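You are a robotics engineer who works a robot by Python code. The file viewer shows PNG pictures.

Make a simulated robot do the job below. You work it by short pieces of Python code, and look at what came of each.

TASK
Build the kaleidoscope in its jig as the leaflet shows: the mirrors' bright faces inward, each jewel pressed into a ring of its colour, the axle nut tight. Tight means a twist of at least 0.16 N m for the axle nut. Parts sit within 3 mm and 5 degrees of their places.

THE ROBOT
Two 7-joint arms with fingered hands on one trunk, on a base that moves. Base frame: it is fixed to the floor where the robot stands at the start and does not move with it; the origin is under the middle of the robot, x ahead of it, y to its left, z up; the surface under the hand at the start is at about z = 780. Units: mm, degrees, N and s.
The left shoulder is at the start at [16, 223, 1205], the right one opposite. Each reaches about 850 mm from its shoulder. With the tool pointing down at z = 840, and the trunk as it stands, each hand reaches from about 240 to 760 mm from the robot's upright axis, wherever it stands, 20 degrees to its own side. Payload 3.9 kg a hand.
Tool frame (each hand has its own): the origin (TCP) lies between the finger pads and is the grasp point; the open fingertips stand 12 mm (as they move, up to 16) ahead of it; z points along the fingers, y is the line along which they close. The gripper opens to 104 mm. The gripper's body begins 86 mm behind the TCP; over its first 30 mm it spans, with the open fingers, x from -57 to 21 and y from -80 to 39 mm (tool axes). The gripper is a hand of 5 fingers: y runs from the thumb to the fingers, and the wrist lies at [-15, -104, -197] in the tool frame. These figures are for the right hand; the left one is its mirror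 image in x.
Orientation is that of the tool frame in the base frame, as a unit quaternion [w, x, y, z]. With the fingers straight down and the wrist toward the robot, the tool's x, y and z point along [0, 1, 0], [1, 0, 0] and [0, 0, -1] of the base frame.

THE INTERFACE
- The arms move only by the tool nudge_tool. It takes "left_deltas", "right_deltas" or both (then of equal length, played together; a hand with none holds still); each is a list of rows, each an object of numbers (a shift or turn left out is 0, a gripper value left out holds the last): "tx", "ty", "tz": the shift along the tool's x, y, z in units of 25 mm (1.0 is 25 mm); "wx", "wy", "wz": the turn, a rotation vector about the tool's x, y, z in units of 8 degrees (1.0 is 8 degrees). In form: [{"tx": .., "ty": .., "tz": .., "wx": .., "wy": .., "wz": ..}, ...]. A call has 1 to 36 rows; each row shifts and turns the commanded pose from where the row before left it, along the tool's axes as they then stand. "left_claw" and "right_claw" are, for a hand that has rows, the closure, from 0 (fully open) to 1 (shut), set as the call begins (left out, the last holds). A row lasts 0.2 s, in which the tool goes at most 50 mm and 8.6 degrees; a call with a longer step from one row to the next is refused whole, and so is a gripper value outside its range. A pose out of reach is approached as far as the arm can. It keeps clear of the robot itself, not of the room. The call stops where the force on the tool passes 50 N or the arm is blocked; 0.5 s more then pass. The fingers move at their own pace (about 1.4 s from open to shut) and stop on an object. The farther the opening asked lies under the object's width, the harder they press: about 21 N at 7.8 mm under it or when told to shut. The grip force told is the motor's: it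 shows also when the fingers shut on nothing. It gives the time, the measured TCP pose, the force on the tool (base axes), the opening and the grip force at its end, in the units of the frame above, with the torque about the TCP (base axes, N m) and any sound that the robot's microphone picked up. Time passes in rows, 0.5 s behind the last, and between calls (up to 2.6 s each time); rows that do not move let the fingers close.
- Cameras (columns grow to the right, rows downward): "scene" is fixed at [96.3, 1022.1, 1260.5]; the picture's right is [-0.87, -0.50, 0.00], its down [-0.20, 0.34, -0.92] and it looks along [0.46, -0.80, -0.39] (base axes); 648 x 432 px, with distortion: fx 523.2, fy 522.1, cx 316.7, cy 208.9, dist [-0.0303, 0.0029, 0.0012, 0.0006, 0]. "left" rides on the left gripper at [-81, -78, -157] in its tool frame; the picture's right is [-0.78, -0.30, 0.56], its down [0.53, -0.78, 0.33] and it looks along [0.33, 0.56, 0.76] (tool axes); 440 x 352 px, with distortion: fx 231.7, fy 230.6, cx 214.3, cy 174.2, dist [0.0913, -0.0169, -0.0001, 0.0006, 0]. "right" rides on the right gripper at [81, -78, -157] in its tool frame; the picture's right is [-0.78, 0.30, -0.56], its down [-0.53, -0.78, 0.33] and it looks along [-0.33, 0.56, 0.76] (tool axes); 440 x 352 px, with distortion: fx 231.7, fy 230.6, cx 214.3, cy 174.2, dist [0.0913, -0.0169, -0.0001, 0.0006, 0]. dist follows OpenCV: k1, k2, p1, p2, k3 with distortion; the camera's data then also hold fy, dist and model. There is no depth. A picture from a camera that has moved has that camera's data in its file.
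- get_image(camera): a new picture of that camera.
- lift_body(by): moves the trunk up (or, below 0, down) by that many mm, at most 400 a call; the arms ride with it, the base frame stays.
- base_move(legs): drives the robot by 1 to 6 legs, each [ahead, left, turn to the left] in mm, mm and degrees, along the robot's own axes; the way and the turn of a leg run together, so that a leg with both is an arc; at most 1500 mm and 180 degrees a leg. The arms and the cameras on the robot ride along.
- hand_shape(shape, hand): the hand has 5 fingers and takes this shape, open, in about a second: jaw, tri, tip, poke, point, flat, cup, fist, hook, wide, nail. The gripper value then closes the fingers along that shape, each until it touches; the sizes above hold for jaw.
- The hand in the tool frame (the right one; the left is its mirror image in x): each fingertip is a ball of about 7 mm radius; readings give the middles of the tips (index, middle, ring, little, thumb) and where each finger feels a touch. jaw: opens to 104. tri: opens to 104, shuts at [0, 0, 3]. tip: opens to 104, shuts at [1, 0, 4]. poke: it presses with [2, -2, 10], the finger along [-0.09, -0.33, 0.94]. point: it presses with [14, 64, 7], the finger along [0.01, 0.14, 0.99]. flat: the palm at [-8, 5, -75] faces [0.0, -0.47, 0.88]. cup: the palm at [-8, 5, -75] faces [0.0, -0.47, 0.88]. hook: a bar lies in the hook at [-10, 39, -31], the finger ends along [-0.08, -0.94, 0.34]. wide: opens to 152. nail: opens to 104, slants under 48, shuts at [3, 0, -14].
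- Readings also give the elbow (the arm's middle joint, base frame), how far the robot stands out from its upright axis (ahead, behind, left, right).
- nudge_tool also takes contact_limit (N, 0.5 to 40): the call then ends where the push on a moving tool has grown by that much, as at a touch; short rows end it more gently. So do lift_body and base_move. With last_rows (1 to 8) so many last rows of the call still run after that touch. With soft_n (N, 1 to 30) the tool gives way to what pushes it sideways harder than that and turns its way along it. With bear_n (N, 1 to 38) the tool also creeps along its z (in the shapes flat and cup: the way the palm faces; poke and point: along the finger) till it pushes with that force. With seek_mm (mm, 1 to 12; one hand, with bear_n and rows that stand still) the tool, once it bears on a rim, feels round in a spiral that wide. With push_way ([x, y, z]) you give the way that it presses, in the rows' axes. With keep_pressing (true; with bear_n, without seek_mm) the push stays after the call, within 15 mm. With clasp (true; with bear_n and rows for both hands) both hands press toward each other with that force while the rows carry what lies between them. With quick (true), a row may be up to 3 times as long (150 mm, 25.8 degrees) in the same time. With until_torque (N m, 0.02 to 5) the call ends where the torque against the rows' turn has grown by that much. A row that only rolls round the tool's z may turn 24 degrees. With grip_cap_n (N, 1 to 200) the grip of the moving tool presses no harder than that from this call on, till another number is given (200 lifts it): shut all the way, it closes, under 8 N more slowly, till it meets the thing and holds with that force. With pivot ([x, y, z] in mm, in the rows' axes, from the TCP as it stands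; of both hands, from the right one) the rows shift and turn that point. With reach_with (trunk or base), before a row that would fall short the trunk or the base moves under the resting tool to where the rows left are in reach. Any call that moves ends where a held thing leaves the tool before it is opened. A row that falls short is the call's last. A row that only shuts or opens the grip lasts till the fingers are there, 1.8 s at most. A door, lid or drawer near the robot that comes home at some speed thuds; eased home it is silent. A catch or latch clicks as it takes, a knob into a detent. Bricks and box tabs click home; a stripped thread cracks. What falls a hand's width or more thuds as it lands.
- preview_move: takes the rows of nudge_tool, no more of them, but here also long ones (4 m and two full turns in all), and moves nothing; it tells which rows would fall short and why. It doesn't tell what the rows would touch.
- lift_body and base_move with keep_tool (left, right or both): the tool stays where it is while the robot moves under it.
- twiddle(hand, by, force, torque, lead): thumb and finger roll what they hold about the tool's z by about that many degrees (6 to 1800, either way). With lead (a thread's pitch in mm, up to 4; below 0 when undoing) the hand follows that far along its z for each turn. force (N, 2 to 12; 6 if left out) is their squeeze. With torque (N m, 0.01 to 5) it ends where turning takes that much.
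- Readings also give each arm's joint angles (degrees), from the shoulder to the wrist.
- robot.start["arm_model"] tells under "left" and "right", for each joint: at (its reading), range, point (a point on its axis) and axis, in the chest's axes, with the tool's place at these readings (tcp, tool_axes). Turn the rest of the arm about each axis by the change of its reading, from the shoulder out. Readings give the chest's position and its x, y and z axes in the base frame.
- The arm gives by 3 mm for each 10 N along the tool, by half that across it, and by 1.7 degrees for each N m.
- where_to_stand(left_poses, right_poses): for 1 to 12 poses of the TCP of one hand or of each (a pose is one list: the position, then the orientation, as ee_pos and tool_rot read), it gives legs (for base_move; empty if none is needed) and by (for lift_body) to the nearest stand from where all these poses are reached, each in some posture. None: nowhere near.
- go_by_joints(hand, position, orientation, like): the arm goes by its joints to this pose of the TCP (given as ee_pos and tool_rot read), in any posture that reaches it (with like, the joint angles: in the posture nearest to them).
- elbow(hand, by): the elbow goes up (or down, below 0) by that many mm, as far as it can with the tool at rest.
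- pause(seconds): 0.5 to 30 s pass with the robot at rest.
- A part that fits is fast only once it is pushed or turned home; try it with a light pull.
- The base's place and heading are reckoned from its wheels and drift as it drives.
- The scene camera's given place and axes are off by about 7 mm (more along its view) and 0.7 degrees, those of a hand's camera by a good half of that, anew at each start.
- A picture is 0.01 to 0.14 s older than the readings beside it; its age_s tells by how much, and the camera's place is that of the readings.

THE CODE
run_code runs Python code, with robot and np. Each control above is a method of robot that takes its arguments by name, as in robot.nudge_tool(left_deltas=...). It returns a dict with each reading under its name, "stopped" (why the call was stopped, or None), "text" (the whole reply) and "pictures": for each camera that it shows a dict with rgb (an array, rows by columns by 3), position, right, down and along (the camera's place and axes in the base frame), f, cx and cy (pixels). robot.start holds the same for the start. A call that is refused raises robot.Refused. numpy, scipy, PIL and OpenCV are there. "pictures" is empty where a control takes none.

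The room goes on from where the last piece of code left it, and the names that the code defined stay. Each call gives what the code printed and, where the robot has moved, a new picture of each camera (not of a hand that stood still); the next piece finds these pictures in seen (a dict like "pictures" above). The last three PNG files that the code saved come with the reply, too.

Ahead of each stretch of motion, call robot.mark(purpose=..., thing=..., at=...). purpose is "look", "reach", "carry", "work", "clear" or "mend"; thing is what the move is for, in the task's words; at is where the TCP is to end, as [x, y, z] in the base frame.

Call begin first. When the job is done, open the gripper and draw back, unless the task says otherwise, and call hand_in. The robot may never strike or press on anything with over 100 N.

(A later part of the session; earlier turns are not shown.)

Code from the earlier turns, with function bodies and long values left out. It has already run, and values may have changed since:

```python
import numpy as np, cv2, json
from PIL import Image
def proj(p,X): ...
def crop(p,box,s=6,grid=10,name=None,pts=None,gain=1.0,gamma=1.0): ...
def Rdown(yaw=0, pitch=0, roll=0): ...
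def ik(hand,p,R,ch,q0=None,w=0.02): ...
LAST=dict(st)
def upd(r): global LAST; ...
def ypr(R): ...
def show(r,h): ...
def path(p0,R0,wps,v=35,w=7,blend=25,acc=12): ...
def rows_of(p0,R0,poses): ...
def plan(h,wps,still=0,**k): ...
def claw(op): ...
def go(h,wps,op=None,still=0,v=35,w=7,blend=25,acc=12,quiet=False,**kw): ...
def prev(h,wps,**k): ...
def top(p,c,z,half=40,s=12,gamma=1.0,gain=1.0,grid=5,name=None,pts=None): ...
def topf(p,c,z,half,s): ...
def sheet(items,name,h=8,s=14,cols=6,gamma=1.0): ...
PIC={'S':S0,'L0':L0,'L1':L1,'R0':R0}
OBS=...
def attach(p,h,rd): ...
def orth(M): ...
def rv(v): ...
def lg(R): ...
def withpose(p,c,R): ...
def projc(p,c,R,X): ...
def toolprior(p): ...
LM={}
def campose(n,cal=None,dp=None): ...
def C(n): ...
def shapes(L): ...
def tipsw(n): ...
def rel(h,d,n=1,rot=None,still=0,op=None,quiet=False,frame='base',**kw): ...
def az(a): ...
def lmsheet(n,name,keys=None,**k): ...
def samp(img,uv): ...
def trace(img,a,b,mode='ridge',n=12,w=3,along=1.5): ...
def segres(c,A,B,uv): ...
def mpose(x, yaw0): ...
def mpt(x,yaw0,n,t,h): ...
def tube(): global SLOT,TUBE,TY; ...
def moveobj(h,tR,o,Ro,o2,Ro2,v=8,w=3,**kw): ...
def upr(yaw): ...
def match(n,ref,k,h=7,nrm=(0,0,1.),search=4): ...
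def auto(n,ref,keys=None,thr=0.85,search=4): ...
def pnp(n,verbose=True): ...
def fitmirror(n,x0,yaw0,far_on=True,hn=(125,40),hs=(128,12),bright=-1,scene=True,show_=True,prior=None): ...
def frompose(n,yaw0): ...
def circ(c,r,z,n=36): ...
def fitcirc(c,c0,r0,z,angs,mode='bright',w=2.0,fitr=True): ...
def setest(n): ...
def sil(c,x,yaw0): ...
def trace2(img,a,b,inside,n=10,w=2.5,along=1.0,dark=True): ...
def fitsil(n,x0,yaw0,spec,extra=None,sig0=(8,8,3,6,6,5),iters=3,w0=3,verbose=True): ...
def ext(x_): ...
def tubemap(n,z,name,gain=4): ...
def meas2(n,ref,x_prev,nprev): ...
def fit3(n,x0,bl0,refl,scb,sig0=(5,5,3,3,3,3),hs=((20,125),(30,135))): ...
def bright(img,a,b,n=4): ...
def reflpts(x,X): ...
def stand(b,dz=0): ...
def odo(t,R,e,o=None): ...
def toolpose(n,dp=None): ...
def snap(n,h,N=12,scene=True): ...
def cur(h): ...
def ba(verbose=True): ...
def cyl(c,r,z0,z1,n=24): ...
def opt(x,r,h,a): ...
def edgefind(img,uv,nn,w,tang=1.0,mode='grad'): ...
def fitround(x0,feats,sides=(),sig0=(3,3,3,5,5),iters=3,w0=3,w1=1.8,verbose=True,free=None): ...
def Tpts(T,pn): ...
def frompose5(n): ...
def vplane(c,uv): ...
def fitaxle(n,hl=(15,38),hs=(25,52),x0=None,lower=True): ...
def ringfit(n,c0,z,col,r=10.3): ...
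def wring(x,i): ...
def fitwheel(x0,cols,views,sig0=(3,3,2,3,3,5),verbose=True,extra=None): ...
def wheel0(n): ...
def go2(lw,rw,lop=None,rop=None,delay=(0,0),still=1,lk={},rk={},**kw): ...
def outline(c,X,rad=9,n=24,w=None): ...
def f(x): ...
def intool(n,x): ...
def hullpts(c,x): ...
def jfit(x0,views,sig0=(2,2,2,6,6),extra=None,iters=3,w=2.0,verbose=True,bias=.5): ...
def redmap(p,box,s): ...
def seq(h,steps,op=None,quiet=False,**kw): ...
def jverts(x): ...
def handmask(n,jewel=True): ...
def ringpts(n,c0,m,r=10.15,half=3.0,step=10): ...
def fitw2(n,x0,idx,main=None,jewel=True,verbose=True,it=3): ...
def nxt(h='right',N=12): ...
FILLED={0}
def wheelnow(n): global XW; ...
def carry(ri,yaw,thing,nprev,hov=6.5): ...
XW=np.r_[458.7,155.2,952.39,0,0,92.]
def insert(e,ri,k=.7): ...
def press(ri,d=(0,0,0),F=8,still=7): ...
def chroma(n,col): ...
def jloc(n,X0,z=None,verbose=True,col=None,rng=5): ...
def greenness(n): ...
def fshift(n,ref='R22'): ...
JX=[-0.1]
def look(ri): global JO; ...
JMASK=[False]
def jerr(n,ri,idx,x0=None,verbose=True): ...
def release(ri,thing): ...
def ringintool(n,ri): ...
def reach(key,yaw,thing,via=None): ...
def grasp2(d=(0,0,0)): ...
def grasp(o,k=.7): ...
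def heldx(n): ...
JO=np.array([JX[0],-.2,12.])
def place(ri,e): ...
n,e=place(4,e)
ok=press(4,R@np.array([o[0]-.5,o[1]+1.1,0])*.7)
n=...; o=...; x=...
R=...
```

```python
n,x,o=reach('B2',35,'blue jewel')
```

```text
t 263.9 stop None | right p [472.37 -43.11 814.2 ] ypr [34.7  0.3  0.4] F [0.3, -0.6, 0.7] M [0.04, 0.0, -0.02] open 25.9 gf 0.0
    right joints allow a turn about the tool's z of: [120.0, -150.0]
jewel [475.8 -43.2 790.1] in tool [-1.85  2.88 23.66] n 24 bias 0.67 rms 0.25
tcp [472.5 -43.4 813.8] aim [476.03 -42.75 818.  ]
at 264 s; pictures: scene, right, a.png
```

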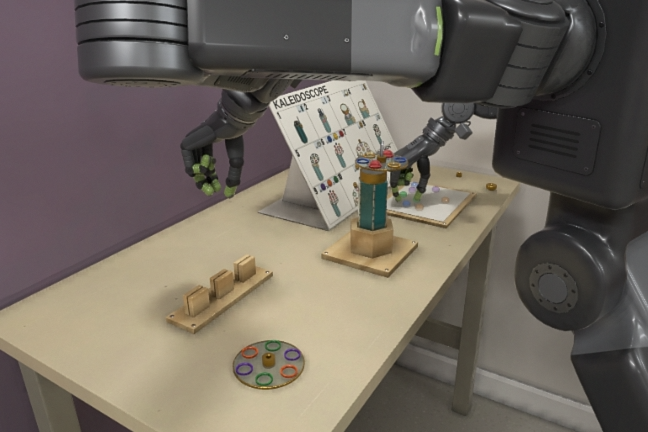

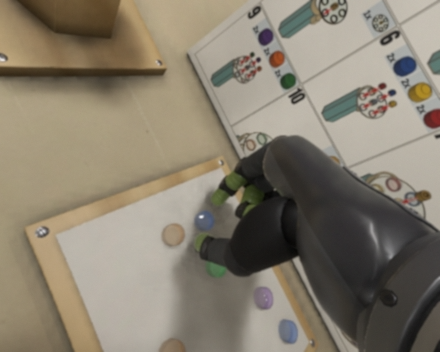

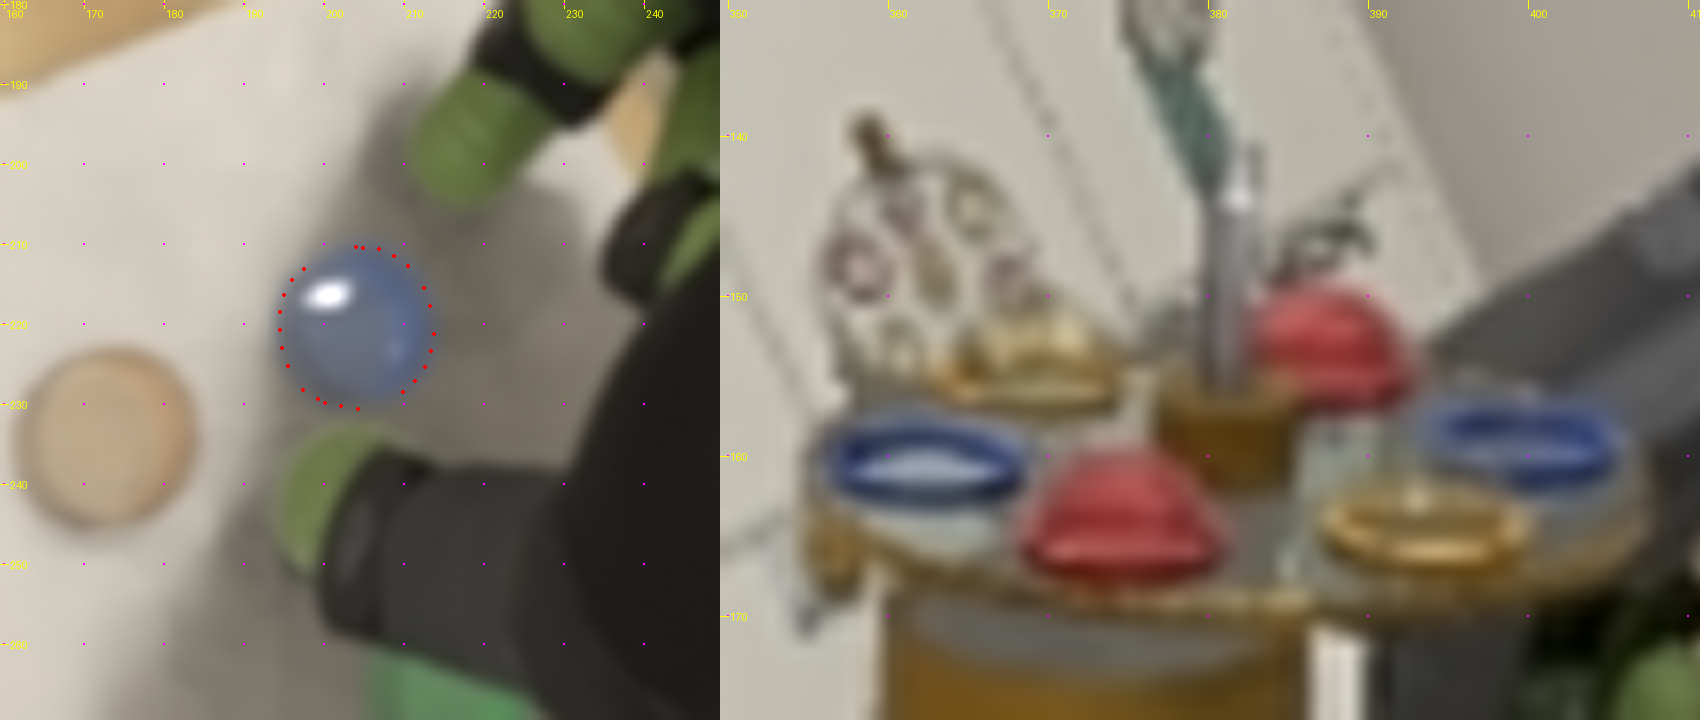

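```python
def grasp(o,k=.75):
    p,R=cur('right');d=R@np.array([(o[0]+.3)*k,(o[1]-.6)*k,0]);dz=-(o[2]-12-.8)
    r=seq('right',[(d+[0,0,dz*.4],2),([0,0,dz*.6],2)])
    n=nxt(N=8);t,R=toolpose(n);x,o2,P=jloc(n,t+R@np.array([0,0,12.]),rng=3)
    e=np.array([o2[0]+.3,o2[1]-.6,0]);e=np.where(np.abs(e)>[1.1,1.6,0],e,0)
    n=grasp2(R@e*.6+[0,0,-max(o2[2]-13.5,0)])
    if n:
        global JO
        JX[0]=float(np.clip(heldx(n)[0]+.2,-1.5,1.5));JO=np.array([JX[0],-.15+fshift(n).mean(),12.])
    return n
n=grasp(o)
```

```text
t 265.2 stop None | right p [473.87 -42.6  803.  ] ypr [34.7  0.4  0.3] F [-0.1, 0.2, 0.1] M [0.01, 0.0, 0.01] open 25.9 gf 0.0
    right joints allow a turn about the tool's z of: [140.0, -150.0]
jewel [475.1 -42.4 790.1] in tool [-0.41  2.13 12.57] n 21 bias 0.65 rms 0.27
t 266.2 stop None | right p [474.38 -43.89 803.  ] ypr [34.8  0.2  0.1] F [0.2, -0.2, 4.3] M [0.01, 0.0, 0.0] open 26.0 gf 0.0
    right_touch: [[3.0, 22.8, 12.5], -, -, -, [2.9, -24.7, 11.9]]
    right joints allow a turn about the tool's z of: [140.0, -150.0]
jewel [476.4 -43.1 790.6] in tool [-0.36  2.18 12.09] n 21 bias 0.64 rms 0.30
t 267.8 stop None | right p [473.98 -43.9  803.4 ] ypr [34.8  0.4  0.3] F [0.4, 1.1, 2.5] M [0.07, -0.05, -0.03] open 10.7 gf 5.1
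    right_touch: [[1.0, 11.7, 5.5], -, -, -, [-0.3, -6.2, 3.9]]
    right joints allow a turn about the tool's z of: [140.0, -150.0]
fingers [2.1 2. ]
jewel [475.3 -42.8 790.6] in tool [-0.2   2.54 12.08] n 11 bias 0.76 rms 0.18
at 268 s; pictures: scene, right, a.png
```

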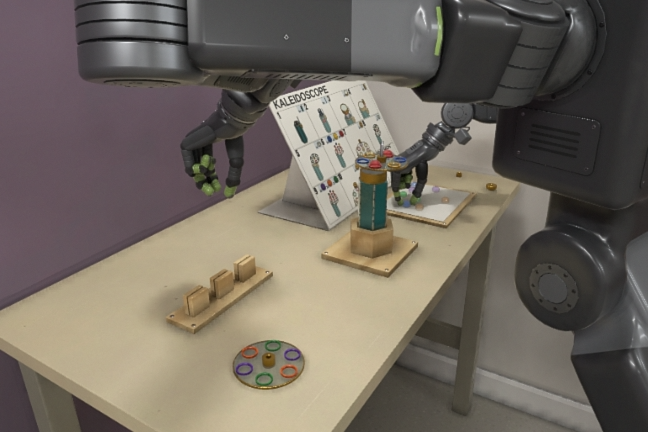

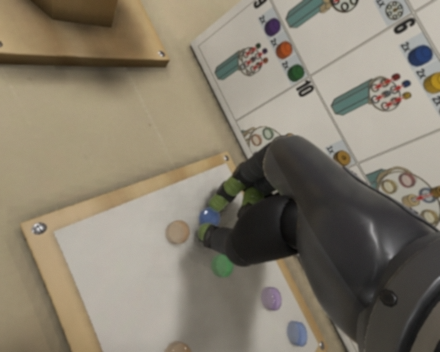

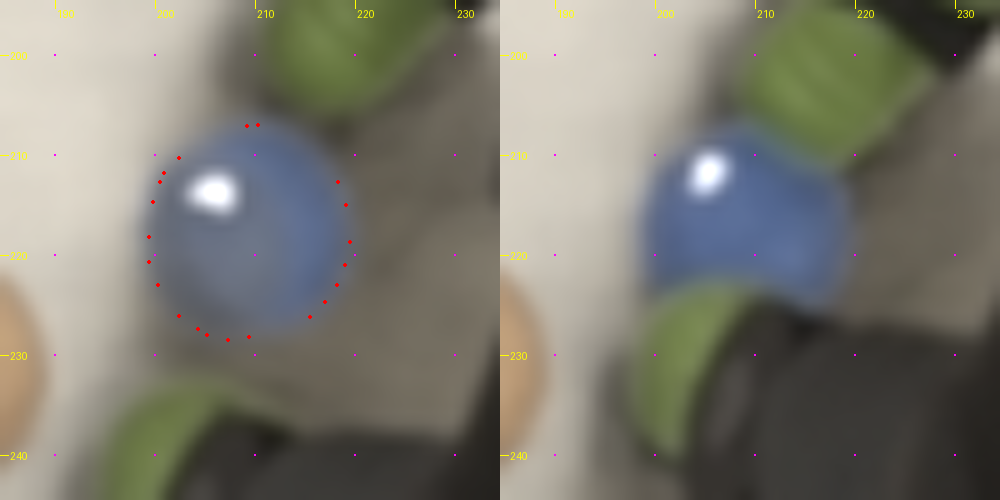

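```python
JMASK[0]=True
n,x,e=carry(2,-55,'blue jewel',n)
```

```text
wheel az 92.9
t 272.4 stop None | right p [428.75 138.23 974.9 ] ypr [-55.2  -0.2  -0.1] F [0.3, 0.2, 0.1] M [-0.01, -0.02, 0.0] open 10.7 gf 5.6
    right_touch: [[-0.1, 9.6, 3.8], -, -, -, [-0.6, -7.5, 4.6]]
    right joints allow a turn about the tool's z of: [40.0, -290.0]
R57 {'j1': 0.9, 'j4': 0.47, 't3': 0.44}
R57 dp [-0.76  0.34 -0.14  0.02  0.05  0.04] rms 0.11 {}
fingers [2.  0.9] JO [ 0.   1.3 12. ]
wheel [457.12 155.5  952.39   0.     0.    92.92] {2: (0, 0, 0), 5: (34, 10.27, 0.06)}
tcp [428.  138.8 974.9] err [-0.96 -1.23 -5.21]
at 272 s; pictures: scene, right, a.png
```

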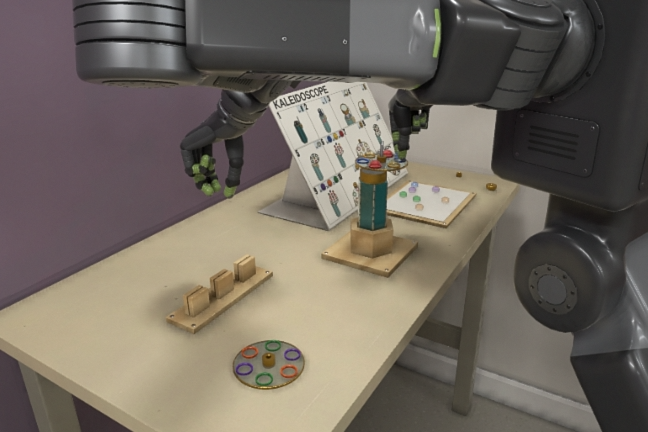

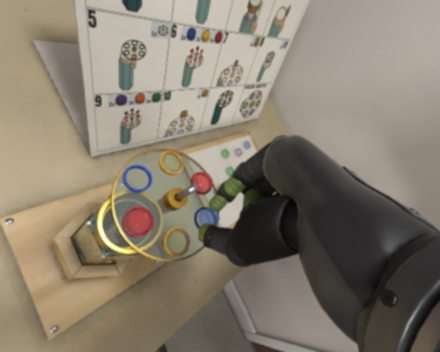

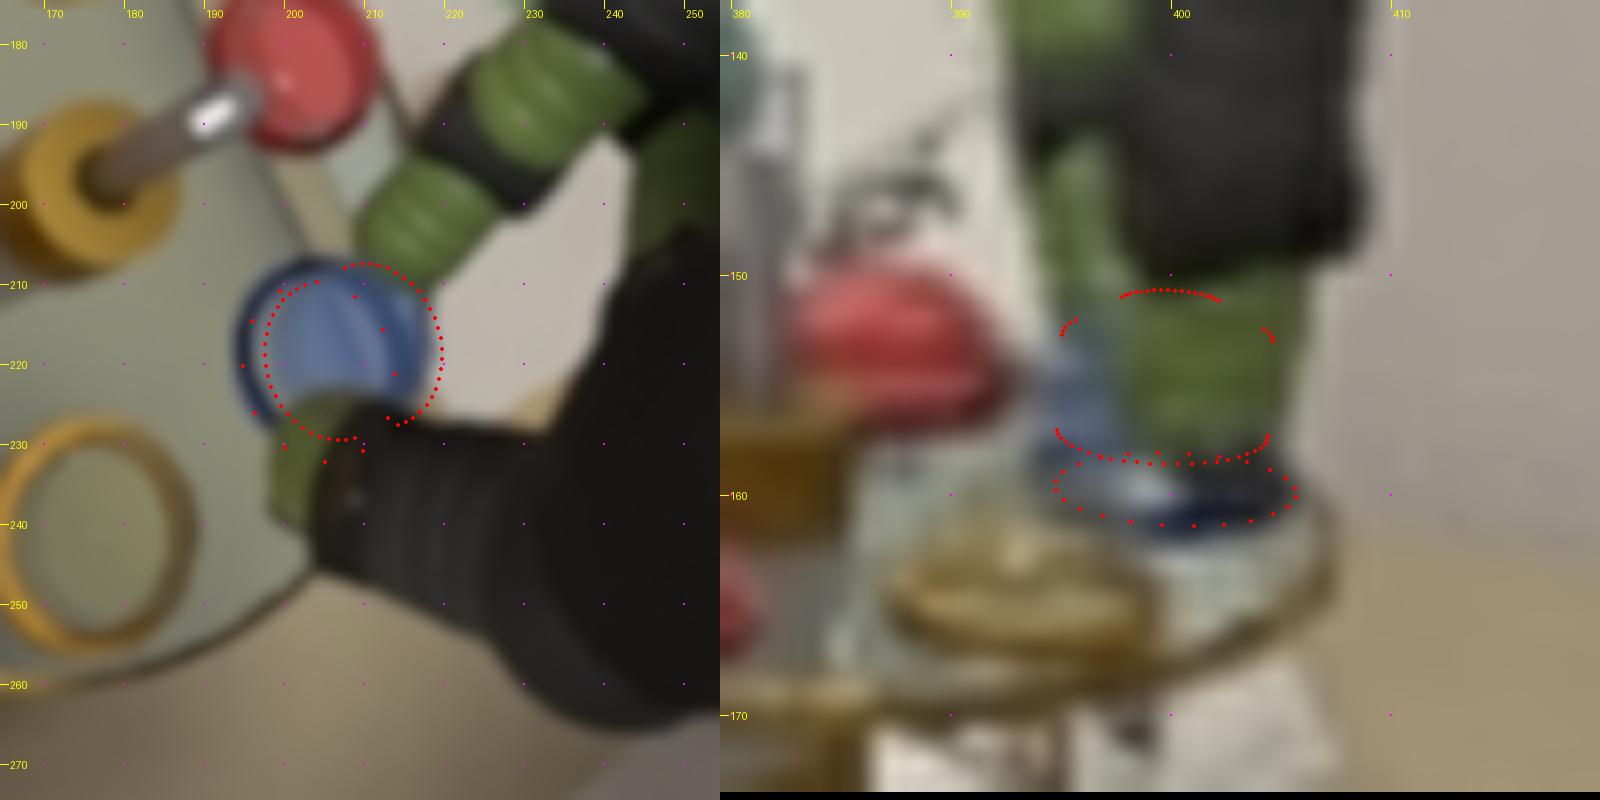

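```python
JMASK[0]=False
CLEAR={1,4}
def look(ri,n=None):
    global JO
    if n is None:
        n=nxt();auto(n,'R15',['j1','j3','j4','t3'],thr=.85)
        if OBS[n]: pnp(n)
    fs=fshift(n);tc=PIC[n]['rd'].get('right_touch');ym=(tc[0][1]+tc[4][1])/2+.45
    JO=np.array([JX[0],-0.15+(fs[0]+.2+.5*fs[1]+.5*ym)/2,12.]);print('fingers',fs,round(ym,2),'JO',JO)
    idx=[i for i in range(6) if i not in FILLED or i in CLEAR]
    x,e,P=jerr(n,ri,idx);t,R=toolpose(n);cs=C('S'+n);xj=np.r_[t+R@JO,0,0]
    u,v=np.round(proj(cs,wring(x,ri))).astype(int)
    W=Image.new('RGB',(1600,800));W.paste(crop(PIC[n],(175,185,235,252),12,pts=np.r_[proj(C(n),P),hullpts(C(n),xj),proj(C(n),circ(wring(x,ri),10.15,wring(x,ri)[2],12))]),(0,0))
    W.paste(crop(cs,(u-20,v-22,u+20,v+14),22,pts=np.r_[hullpts(cs,xj),proj(cs,circ(wring(x,ri),10.15,wring(x,ri)[2],24))]),(720,0));W.save('a.png')
    return n,x,e
n,x,e=look(2,n)
```

```text
fingers [2.  0.9] 1.5 JO [ 0.    1.55 12.  ]
wheel [457.78 154.92 952.39   0.     0.    94.52] {1: (33, 10.18, 0.17), 2: (19, 10.42, 0.2), 4: (28, 10.29, 0.33), 5: (34, 10.27, 0.18)}
tcp [428.  138.8 974.9] err [ 0.1  -2.42 -5.21]
at 272 s; pictures: a.png
```

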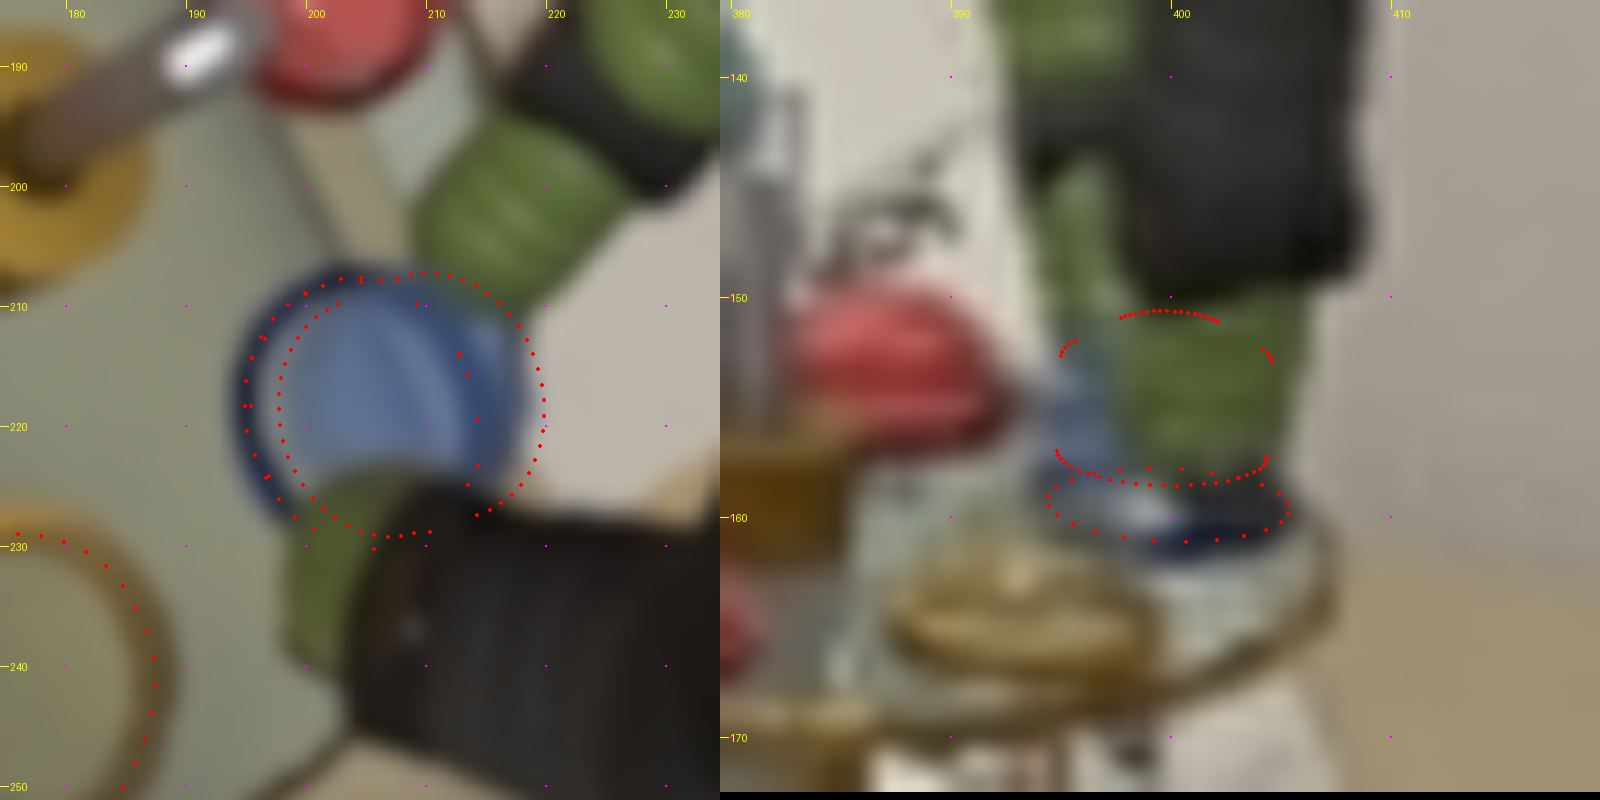

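```python
XW[5]=x[5]
n,e=place(2,e)
```

```text
t 273.4 stop None | right p [429.68 135.04 974.5 ] ypr [-55.   -0.1  -0.1] F [1.0, -0.3, -0.2] M [-0.03, 0.03, 0.01] open 10.7 gf 4.5
    right_touch: [[0.1, 10.2, 3.7], -, -, -, [-0.8, -7.0, 5.4]]
    right joints allow a turn about the tool's z of: [40.0, -290.0]
R58 {'j1': 0.0, 'j4': 0.36, 't3': 0.39}
fingers [2.  1.1] 2.05 JO [ 0.    1.74 12.  ]
wheel [458.44 154.21 952.39   0.     0.    94.55] {1: (33, 10.23, 0.14), 2: (22, 10.33, 0.14), 4: (27, 10.22, 0.32), 5: (36, 10.3, 0.19)}
tcp [429.2 135.6 974.6] err [-0.55  0.24 -4.92]
t 274.9 stop None | right p [426.97 136.01 967.7 ] ypr [-55.   -0.1  -0.1] F [-1.2, 0.0, -0.1] M [0.01, 0.02, 0.0] open 9.4 gf 5.1
    right_touch: [[-0.7, 11.5, 4.6], -, -, -, [1.4, -6.8, 3.8]]
    right joints allow a turn about the tool's z of: [40.0, -100.0]
tcp [426.7 135.8 968. ]
at 275 s; pictures: scene, right, b.png, a.png
```

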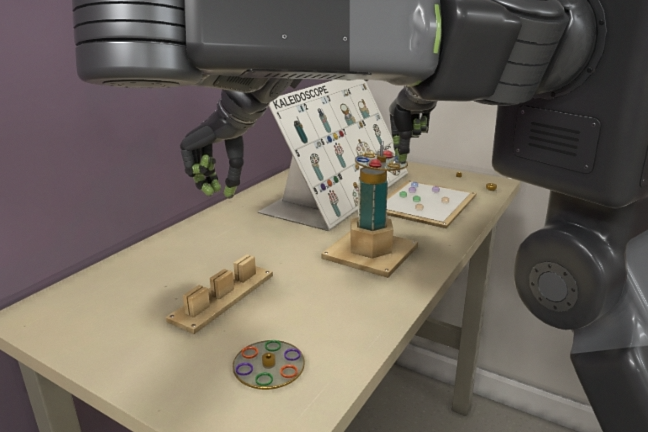

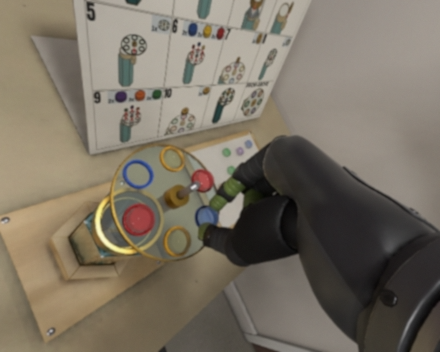

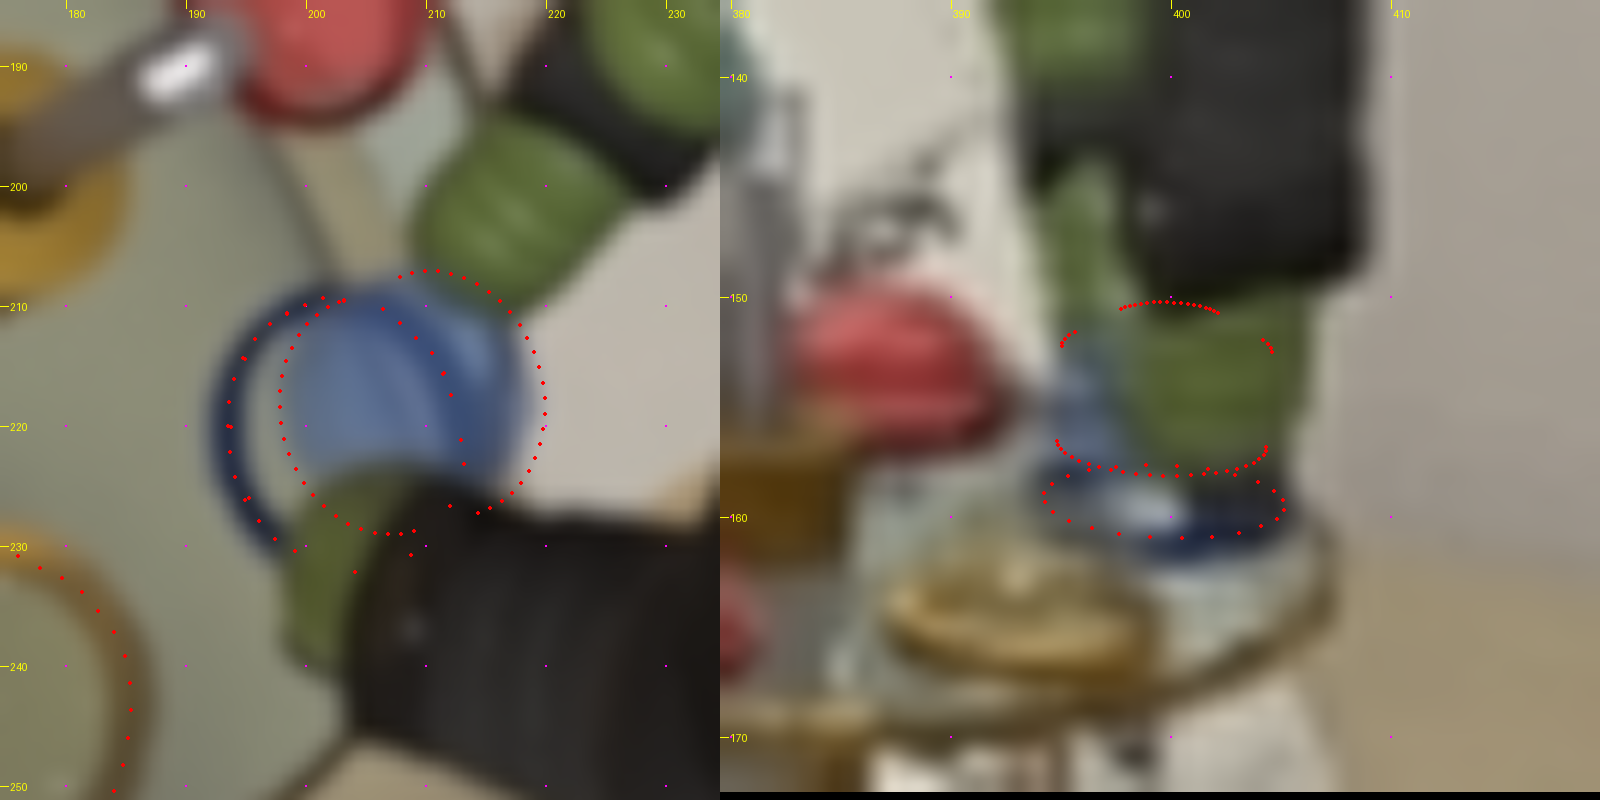

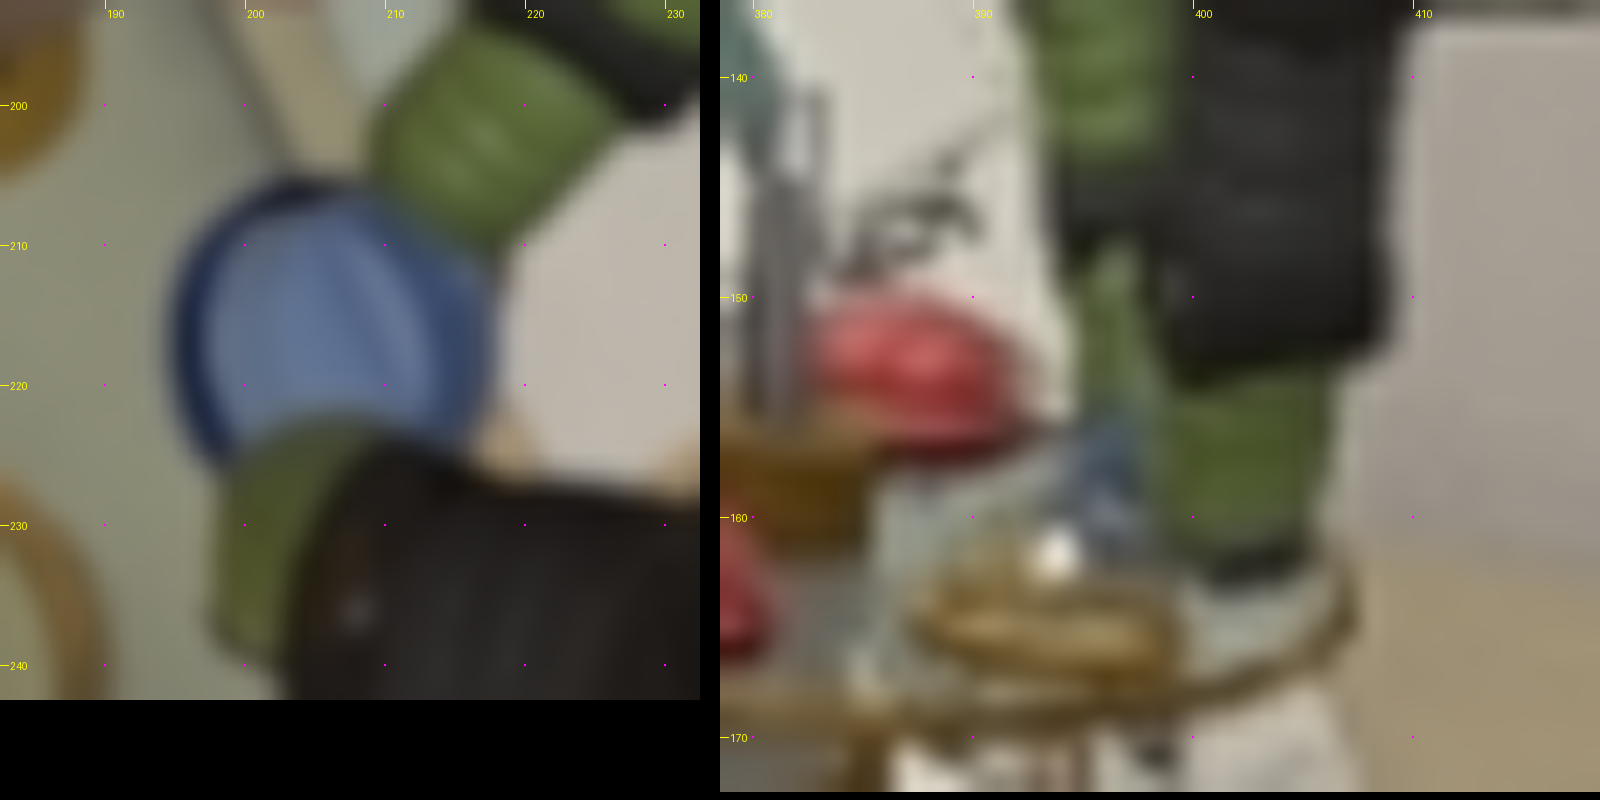

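```python
def ringintool(n,ri):
    idx=sorted(set([i for i in range(6) if i not in FILLED or i in CLEAR]+[ri]))
    x,P,m=fitw2(n,XW,idx,main=ri,jewel=False);t,R=toolpose(n);o=R.T@(wring(x,ri)-t);print('ring in tool',np.round(o,1));return o,R
n=release(2,'blue jewel');o,R=ringintool(n,2)
```

```text
t 277.5 stop None | right p [429.3  132.43 980.7 ] ypr [-55.   -0.1  -0.1] F [0.7, -0.8, -0.6] M [0.01, -0.01, 0.02] open 20.4 gf 0.1
    right joints allow a turn about the tool's z of: [40.0, -100.0]
tcp [429.6 132.8 980.5]
wheel [459.22 154.77 952.39   0.     0.    94.98] {1: (34, 10.21, 0.13), 2: (25, 10.33, 0.14), 4: (28, 10.18, 0.25), 5: (36, 10.28, 0.16)}
ring in tool [ 1.9 -1.  22.8]
at 278 s; pictures: scene, right, a.png
```

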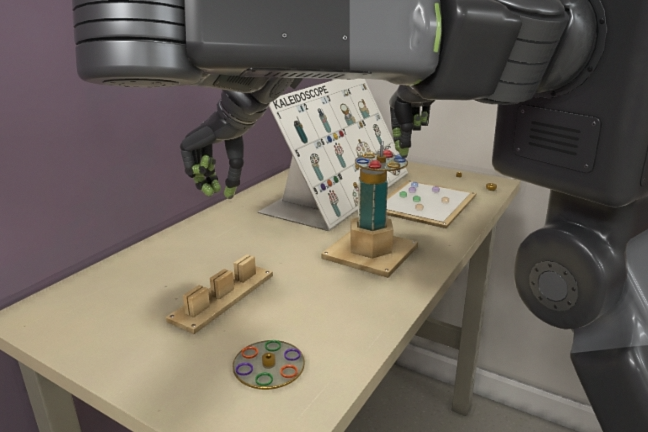

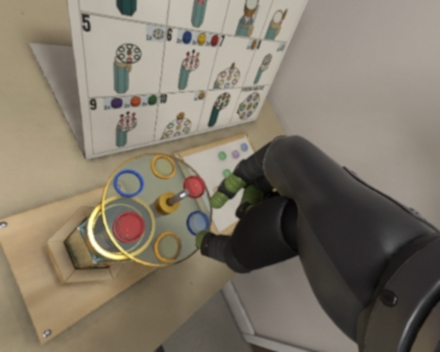

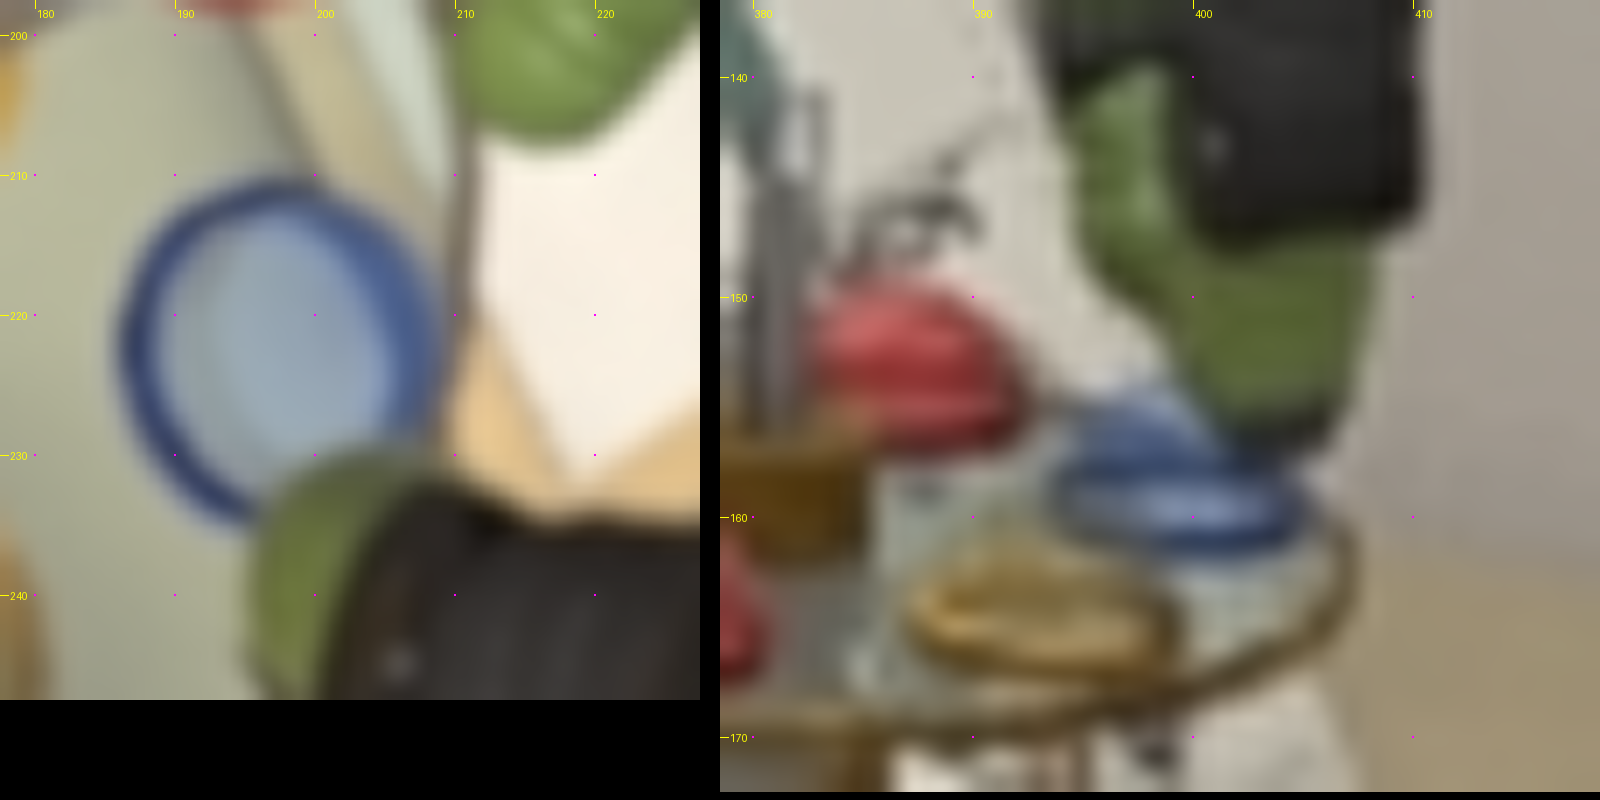

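```python
ok=press(2,R@np.array([o[0]-.5,o[1]+1.1,0])*.7);Image.open('a.png').save('b.png')
if ok: n,x,o=reach('B1',-35,'blue jewel')
```

```text
t 279.6 stop None | right p [429.99 133.34 975.8 ] ypr [-55.   -0.2   0.2] F [-1.0, 0.3, 7.0] M [0.02, 0.01, 0.03] open 0.1 gf 5.0
    right joints allow a turn about the tool's z of: [40.0, -100.0]
    heard: snap
SNAP
t 283.4 stop None | right p [ 500.74 -171.38  813.5 ] ypr [-35.3   0.1  -0.2] F [-1.1, 0.0, 0.2] M [-0.01, -0.02, -0.02] open 28.0 gf 0.0
    right joints allow a turn about the tool's z of: [120.0, -30.0]
jewel [ 501.9 -172.4  790.1] in tool [-0.48  1.99 24.13] n 24 bias 0.84 rms 0.21
tcp [ 500.7 -170.8  814.2] aim [ 502.57 -170.87  818.  ]
at 283 s; pictures: scene, right, b.png, a.png
```

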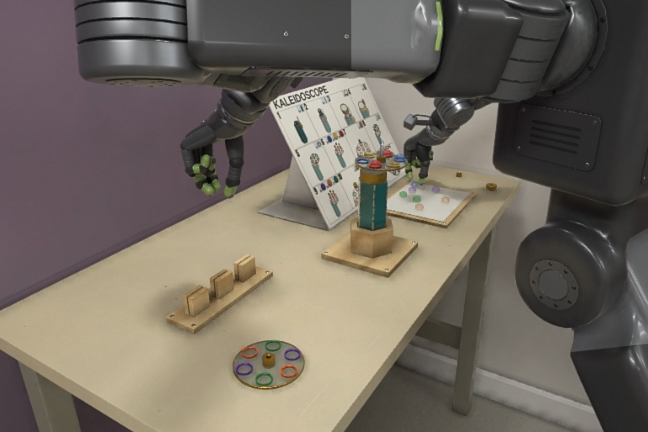

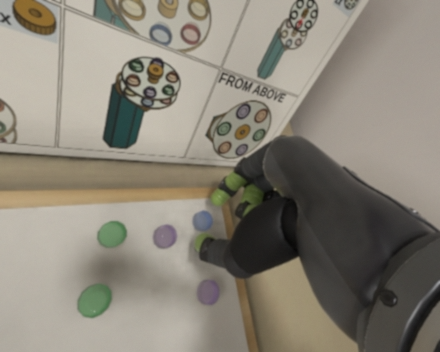

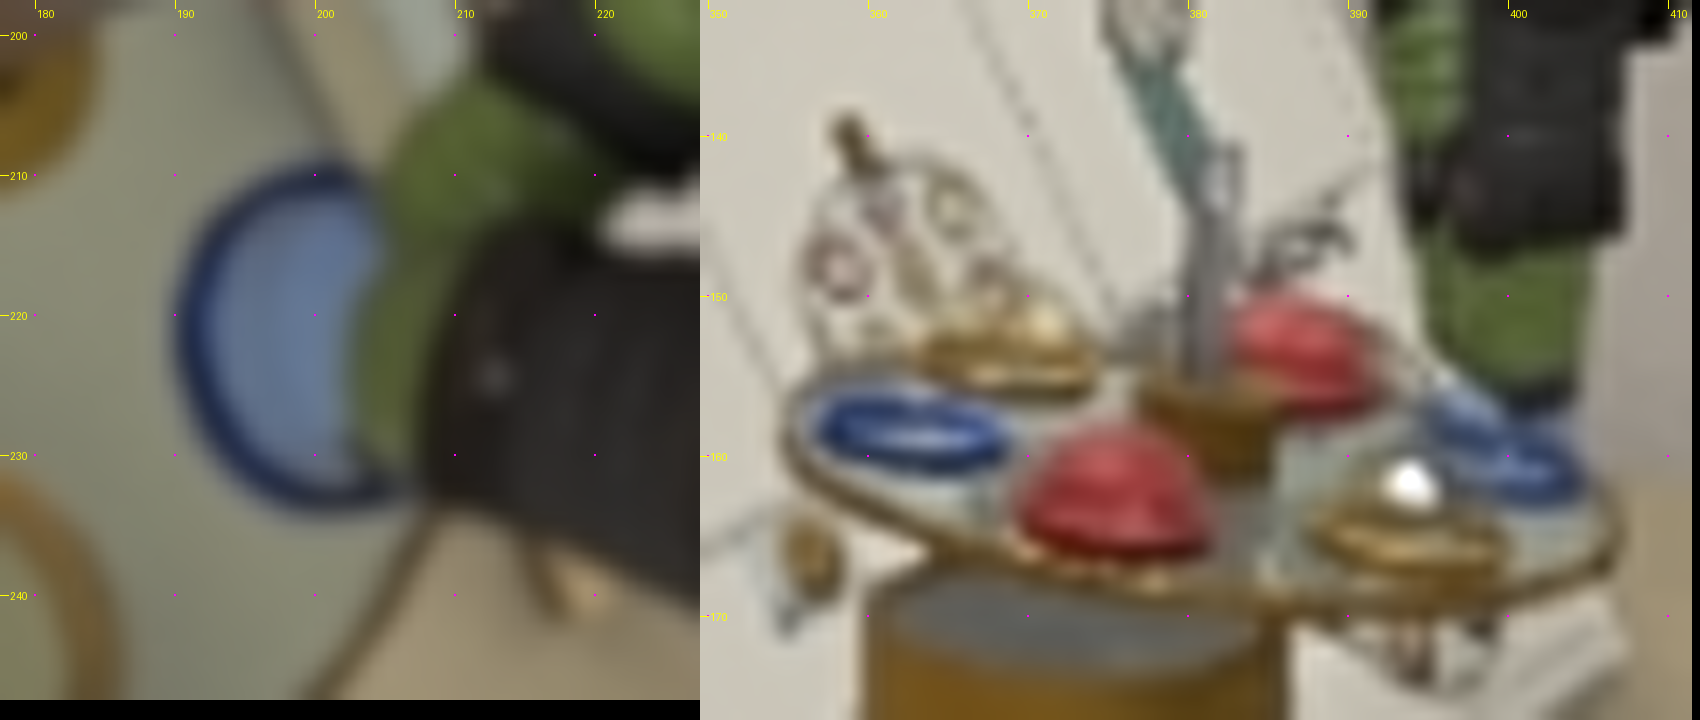

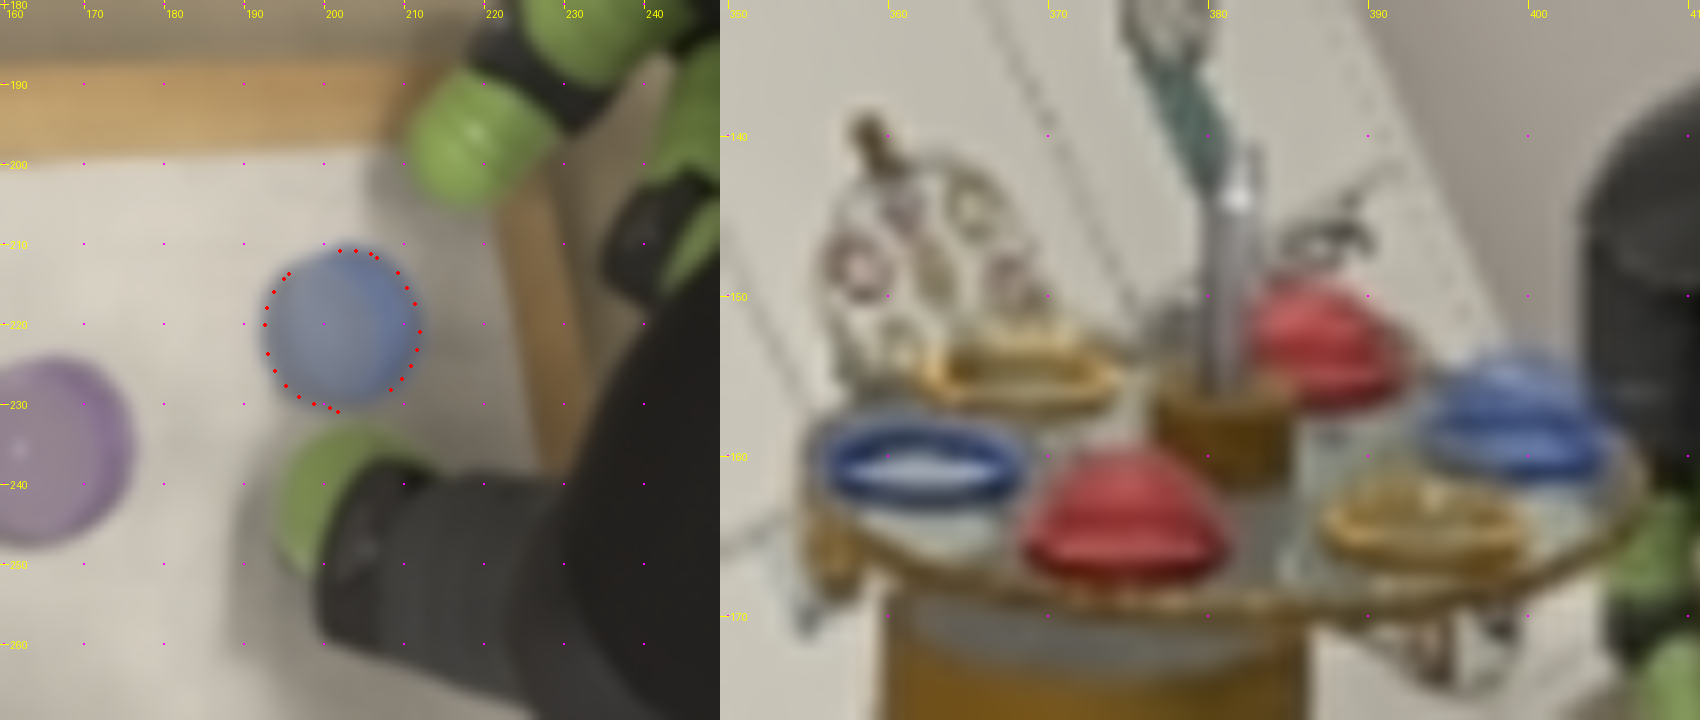

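```python
print(LAST['right_joint angles'],LAST['right_elbow'],LAST['chest position'],LAST['left_ee_pos'])
n=grasp(o)
```

```text
[86.1, 41.1, -120.6, 89.2, 39.9, -47.1, 91.2] [173.0, -220.1, 1180.1] [78.1, 290.9, 1214.4] [624.8, 415.9, 963.2]
t 284.9 stop None | right p [ 502.64 -171.06  802.9 ] ypr [-35.3   0.1  -0.2] F [0.1, 0.4, 0.4] M [-0.03, 0.0, 0.01] open 28.0 gf 0.0
    right joints allow a turn about the tool's z of: [110.0, -30.0]
jewel [ 501.5 -171.2  790.1] in tool [-0.96 -0.98 12.49] n 23 bias 0.81 rms 0.22
t 285.8 stop None | right p [ 503.95 -172.05  801.9 ] ypr [-35.4  -0.   -0.2] F [-0.1, -0.3, 3.9] M [-0.04, -0.08, -0.05] open 28.2 gf 0.0
    right_touch: [[1.5, 22.7, 12.1], -, -, -, -]
    right joints allow a turn about the tool's z of: [110.0, -30.0]
jewel [ 502.  -172.4  789.7] in tool [-1.33 -0.96 12.1 ] n 22 bias 0.80 rms 0.23
t 287.8 stop None | right p [ 503.65 -171.65  801.6 ] ypr [-35.4   0.1  -0.2] F [-0.1, 0.5, 2.4] M [-0.01, -0.04, 0.0] open 16.9 gf 3.9
    right_touch: [[1.2, 10.3, 6.0], -, -, -, [-0.2, -11.1, 3.8]]
    right joints allow a turn about the tool's z of: [110.0, -30.0]
fingers [ 0.4 -0.8]
jewel [ 501.9 -173.8  789.5] in tool [-2.29 -0.07 12.11] n 12 bias 0.85 rms 0.15
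at 288 s; pictures: scene, right, a.png
```

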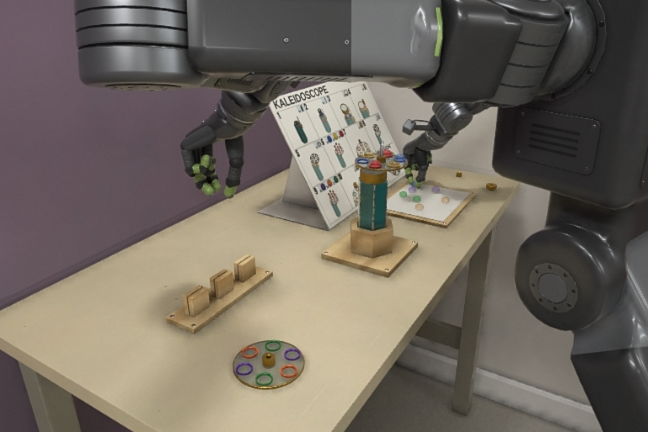

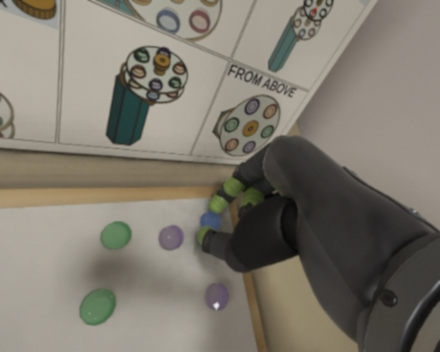

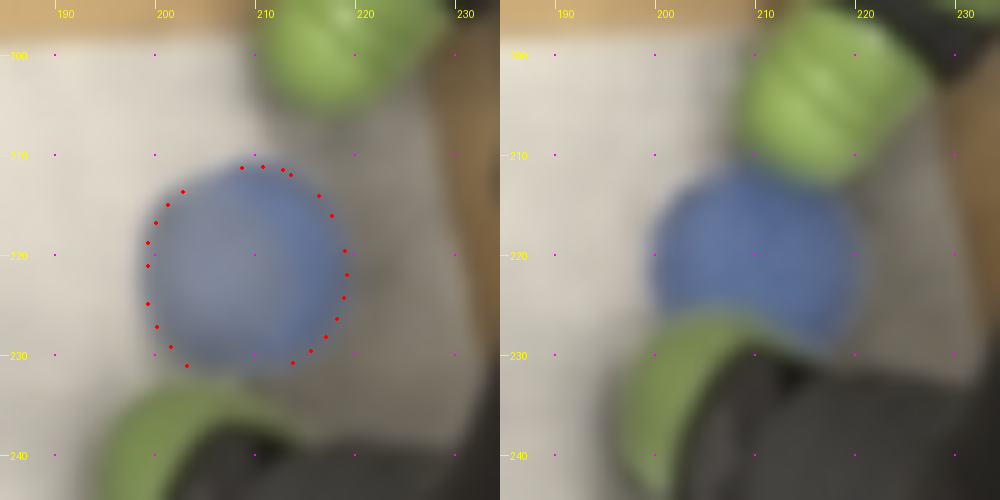

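```python
robot.mark(purpose='carry',thing='blue jewel',at=[488,174,969])
n0=n
r=rel('right',[0,0,18],n=3);n=nxt();print(fshift(n));o=heldx(n)
W=Image.new('RGB',(1000,500));W.paste(crop(PIC[n0],(185,195,235,245),10,gain=1.2),(0,0));W.paste(crop(PIC[n],(185,195,235,245),10,gain=1.2),(500,0));W.save('a.png')
```

```text
t 288.8 stop None | right p [ 502.74 -171.06  817.4 ] ypr [-35.4   0.1  -0.2] F [-0.4, -0.5, -0.5] M [-0.04, 0.02, -0.02] open 16.0 gf 3.4
    right_touch: [[-0.9, 8.7, 4.0], -, -, -, [-1.1, -8.7, 4.2]]
    right joints allow a turn about the tool's z of: [120.0, -30.0]
[ 0.7 -0.1]
jewel [ 501.3 -173.   806.5] in tool [-2.42  0.41 12.11] n 12 bias 0.35 rms 0.23
at 289 s; pictures: scene, right, a.png
```

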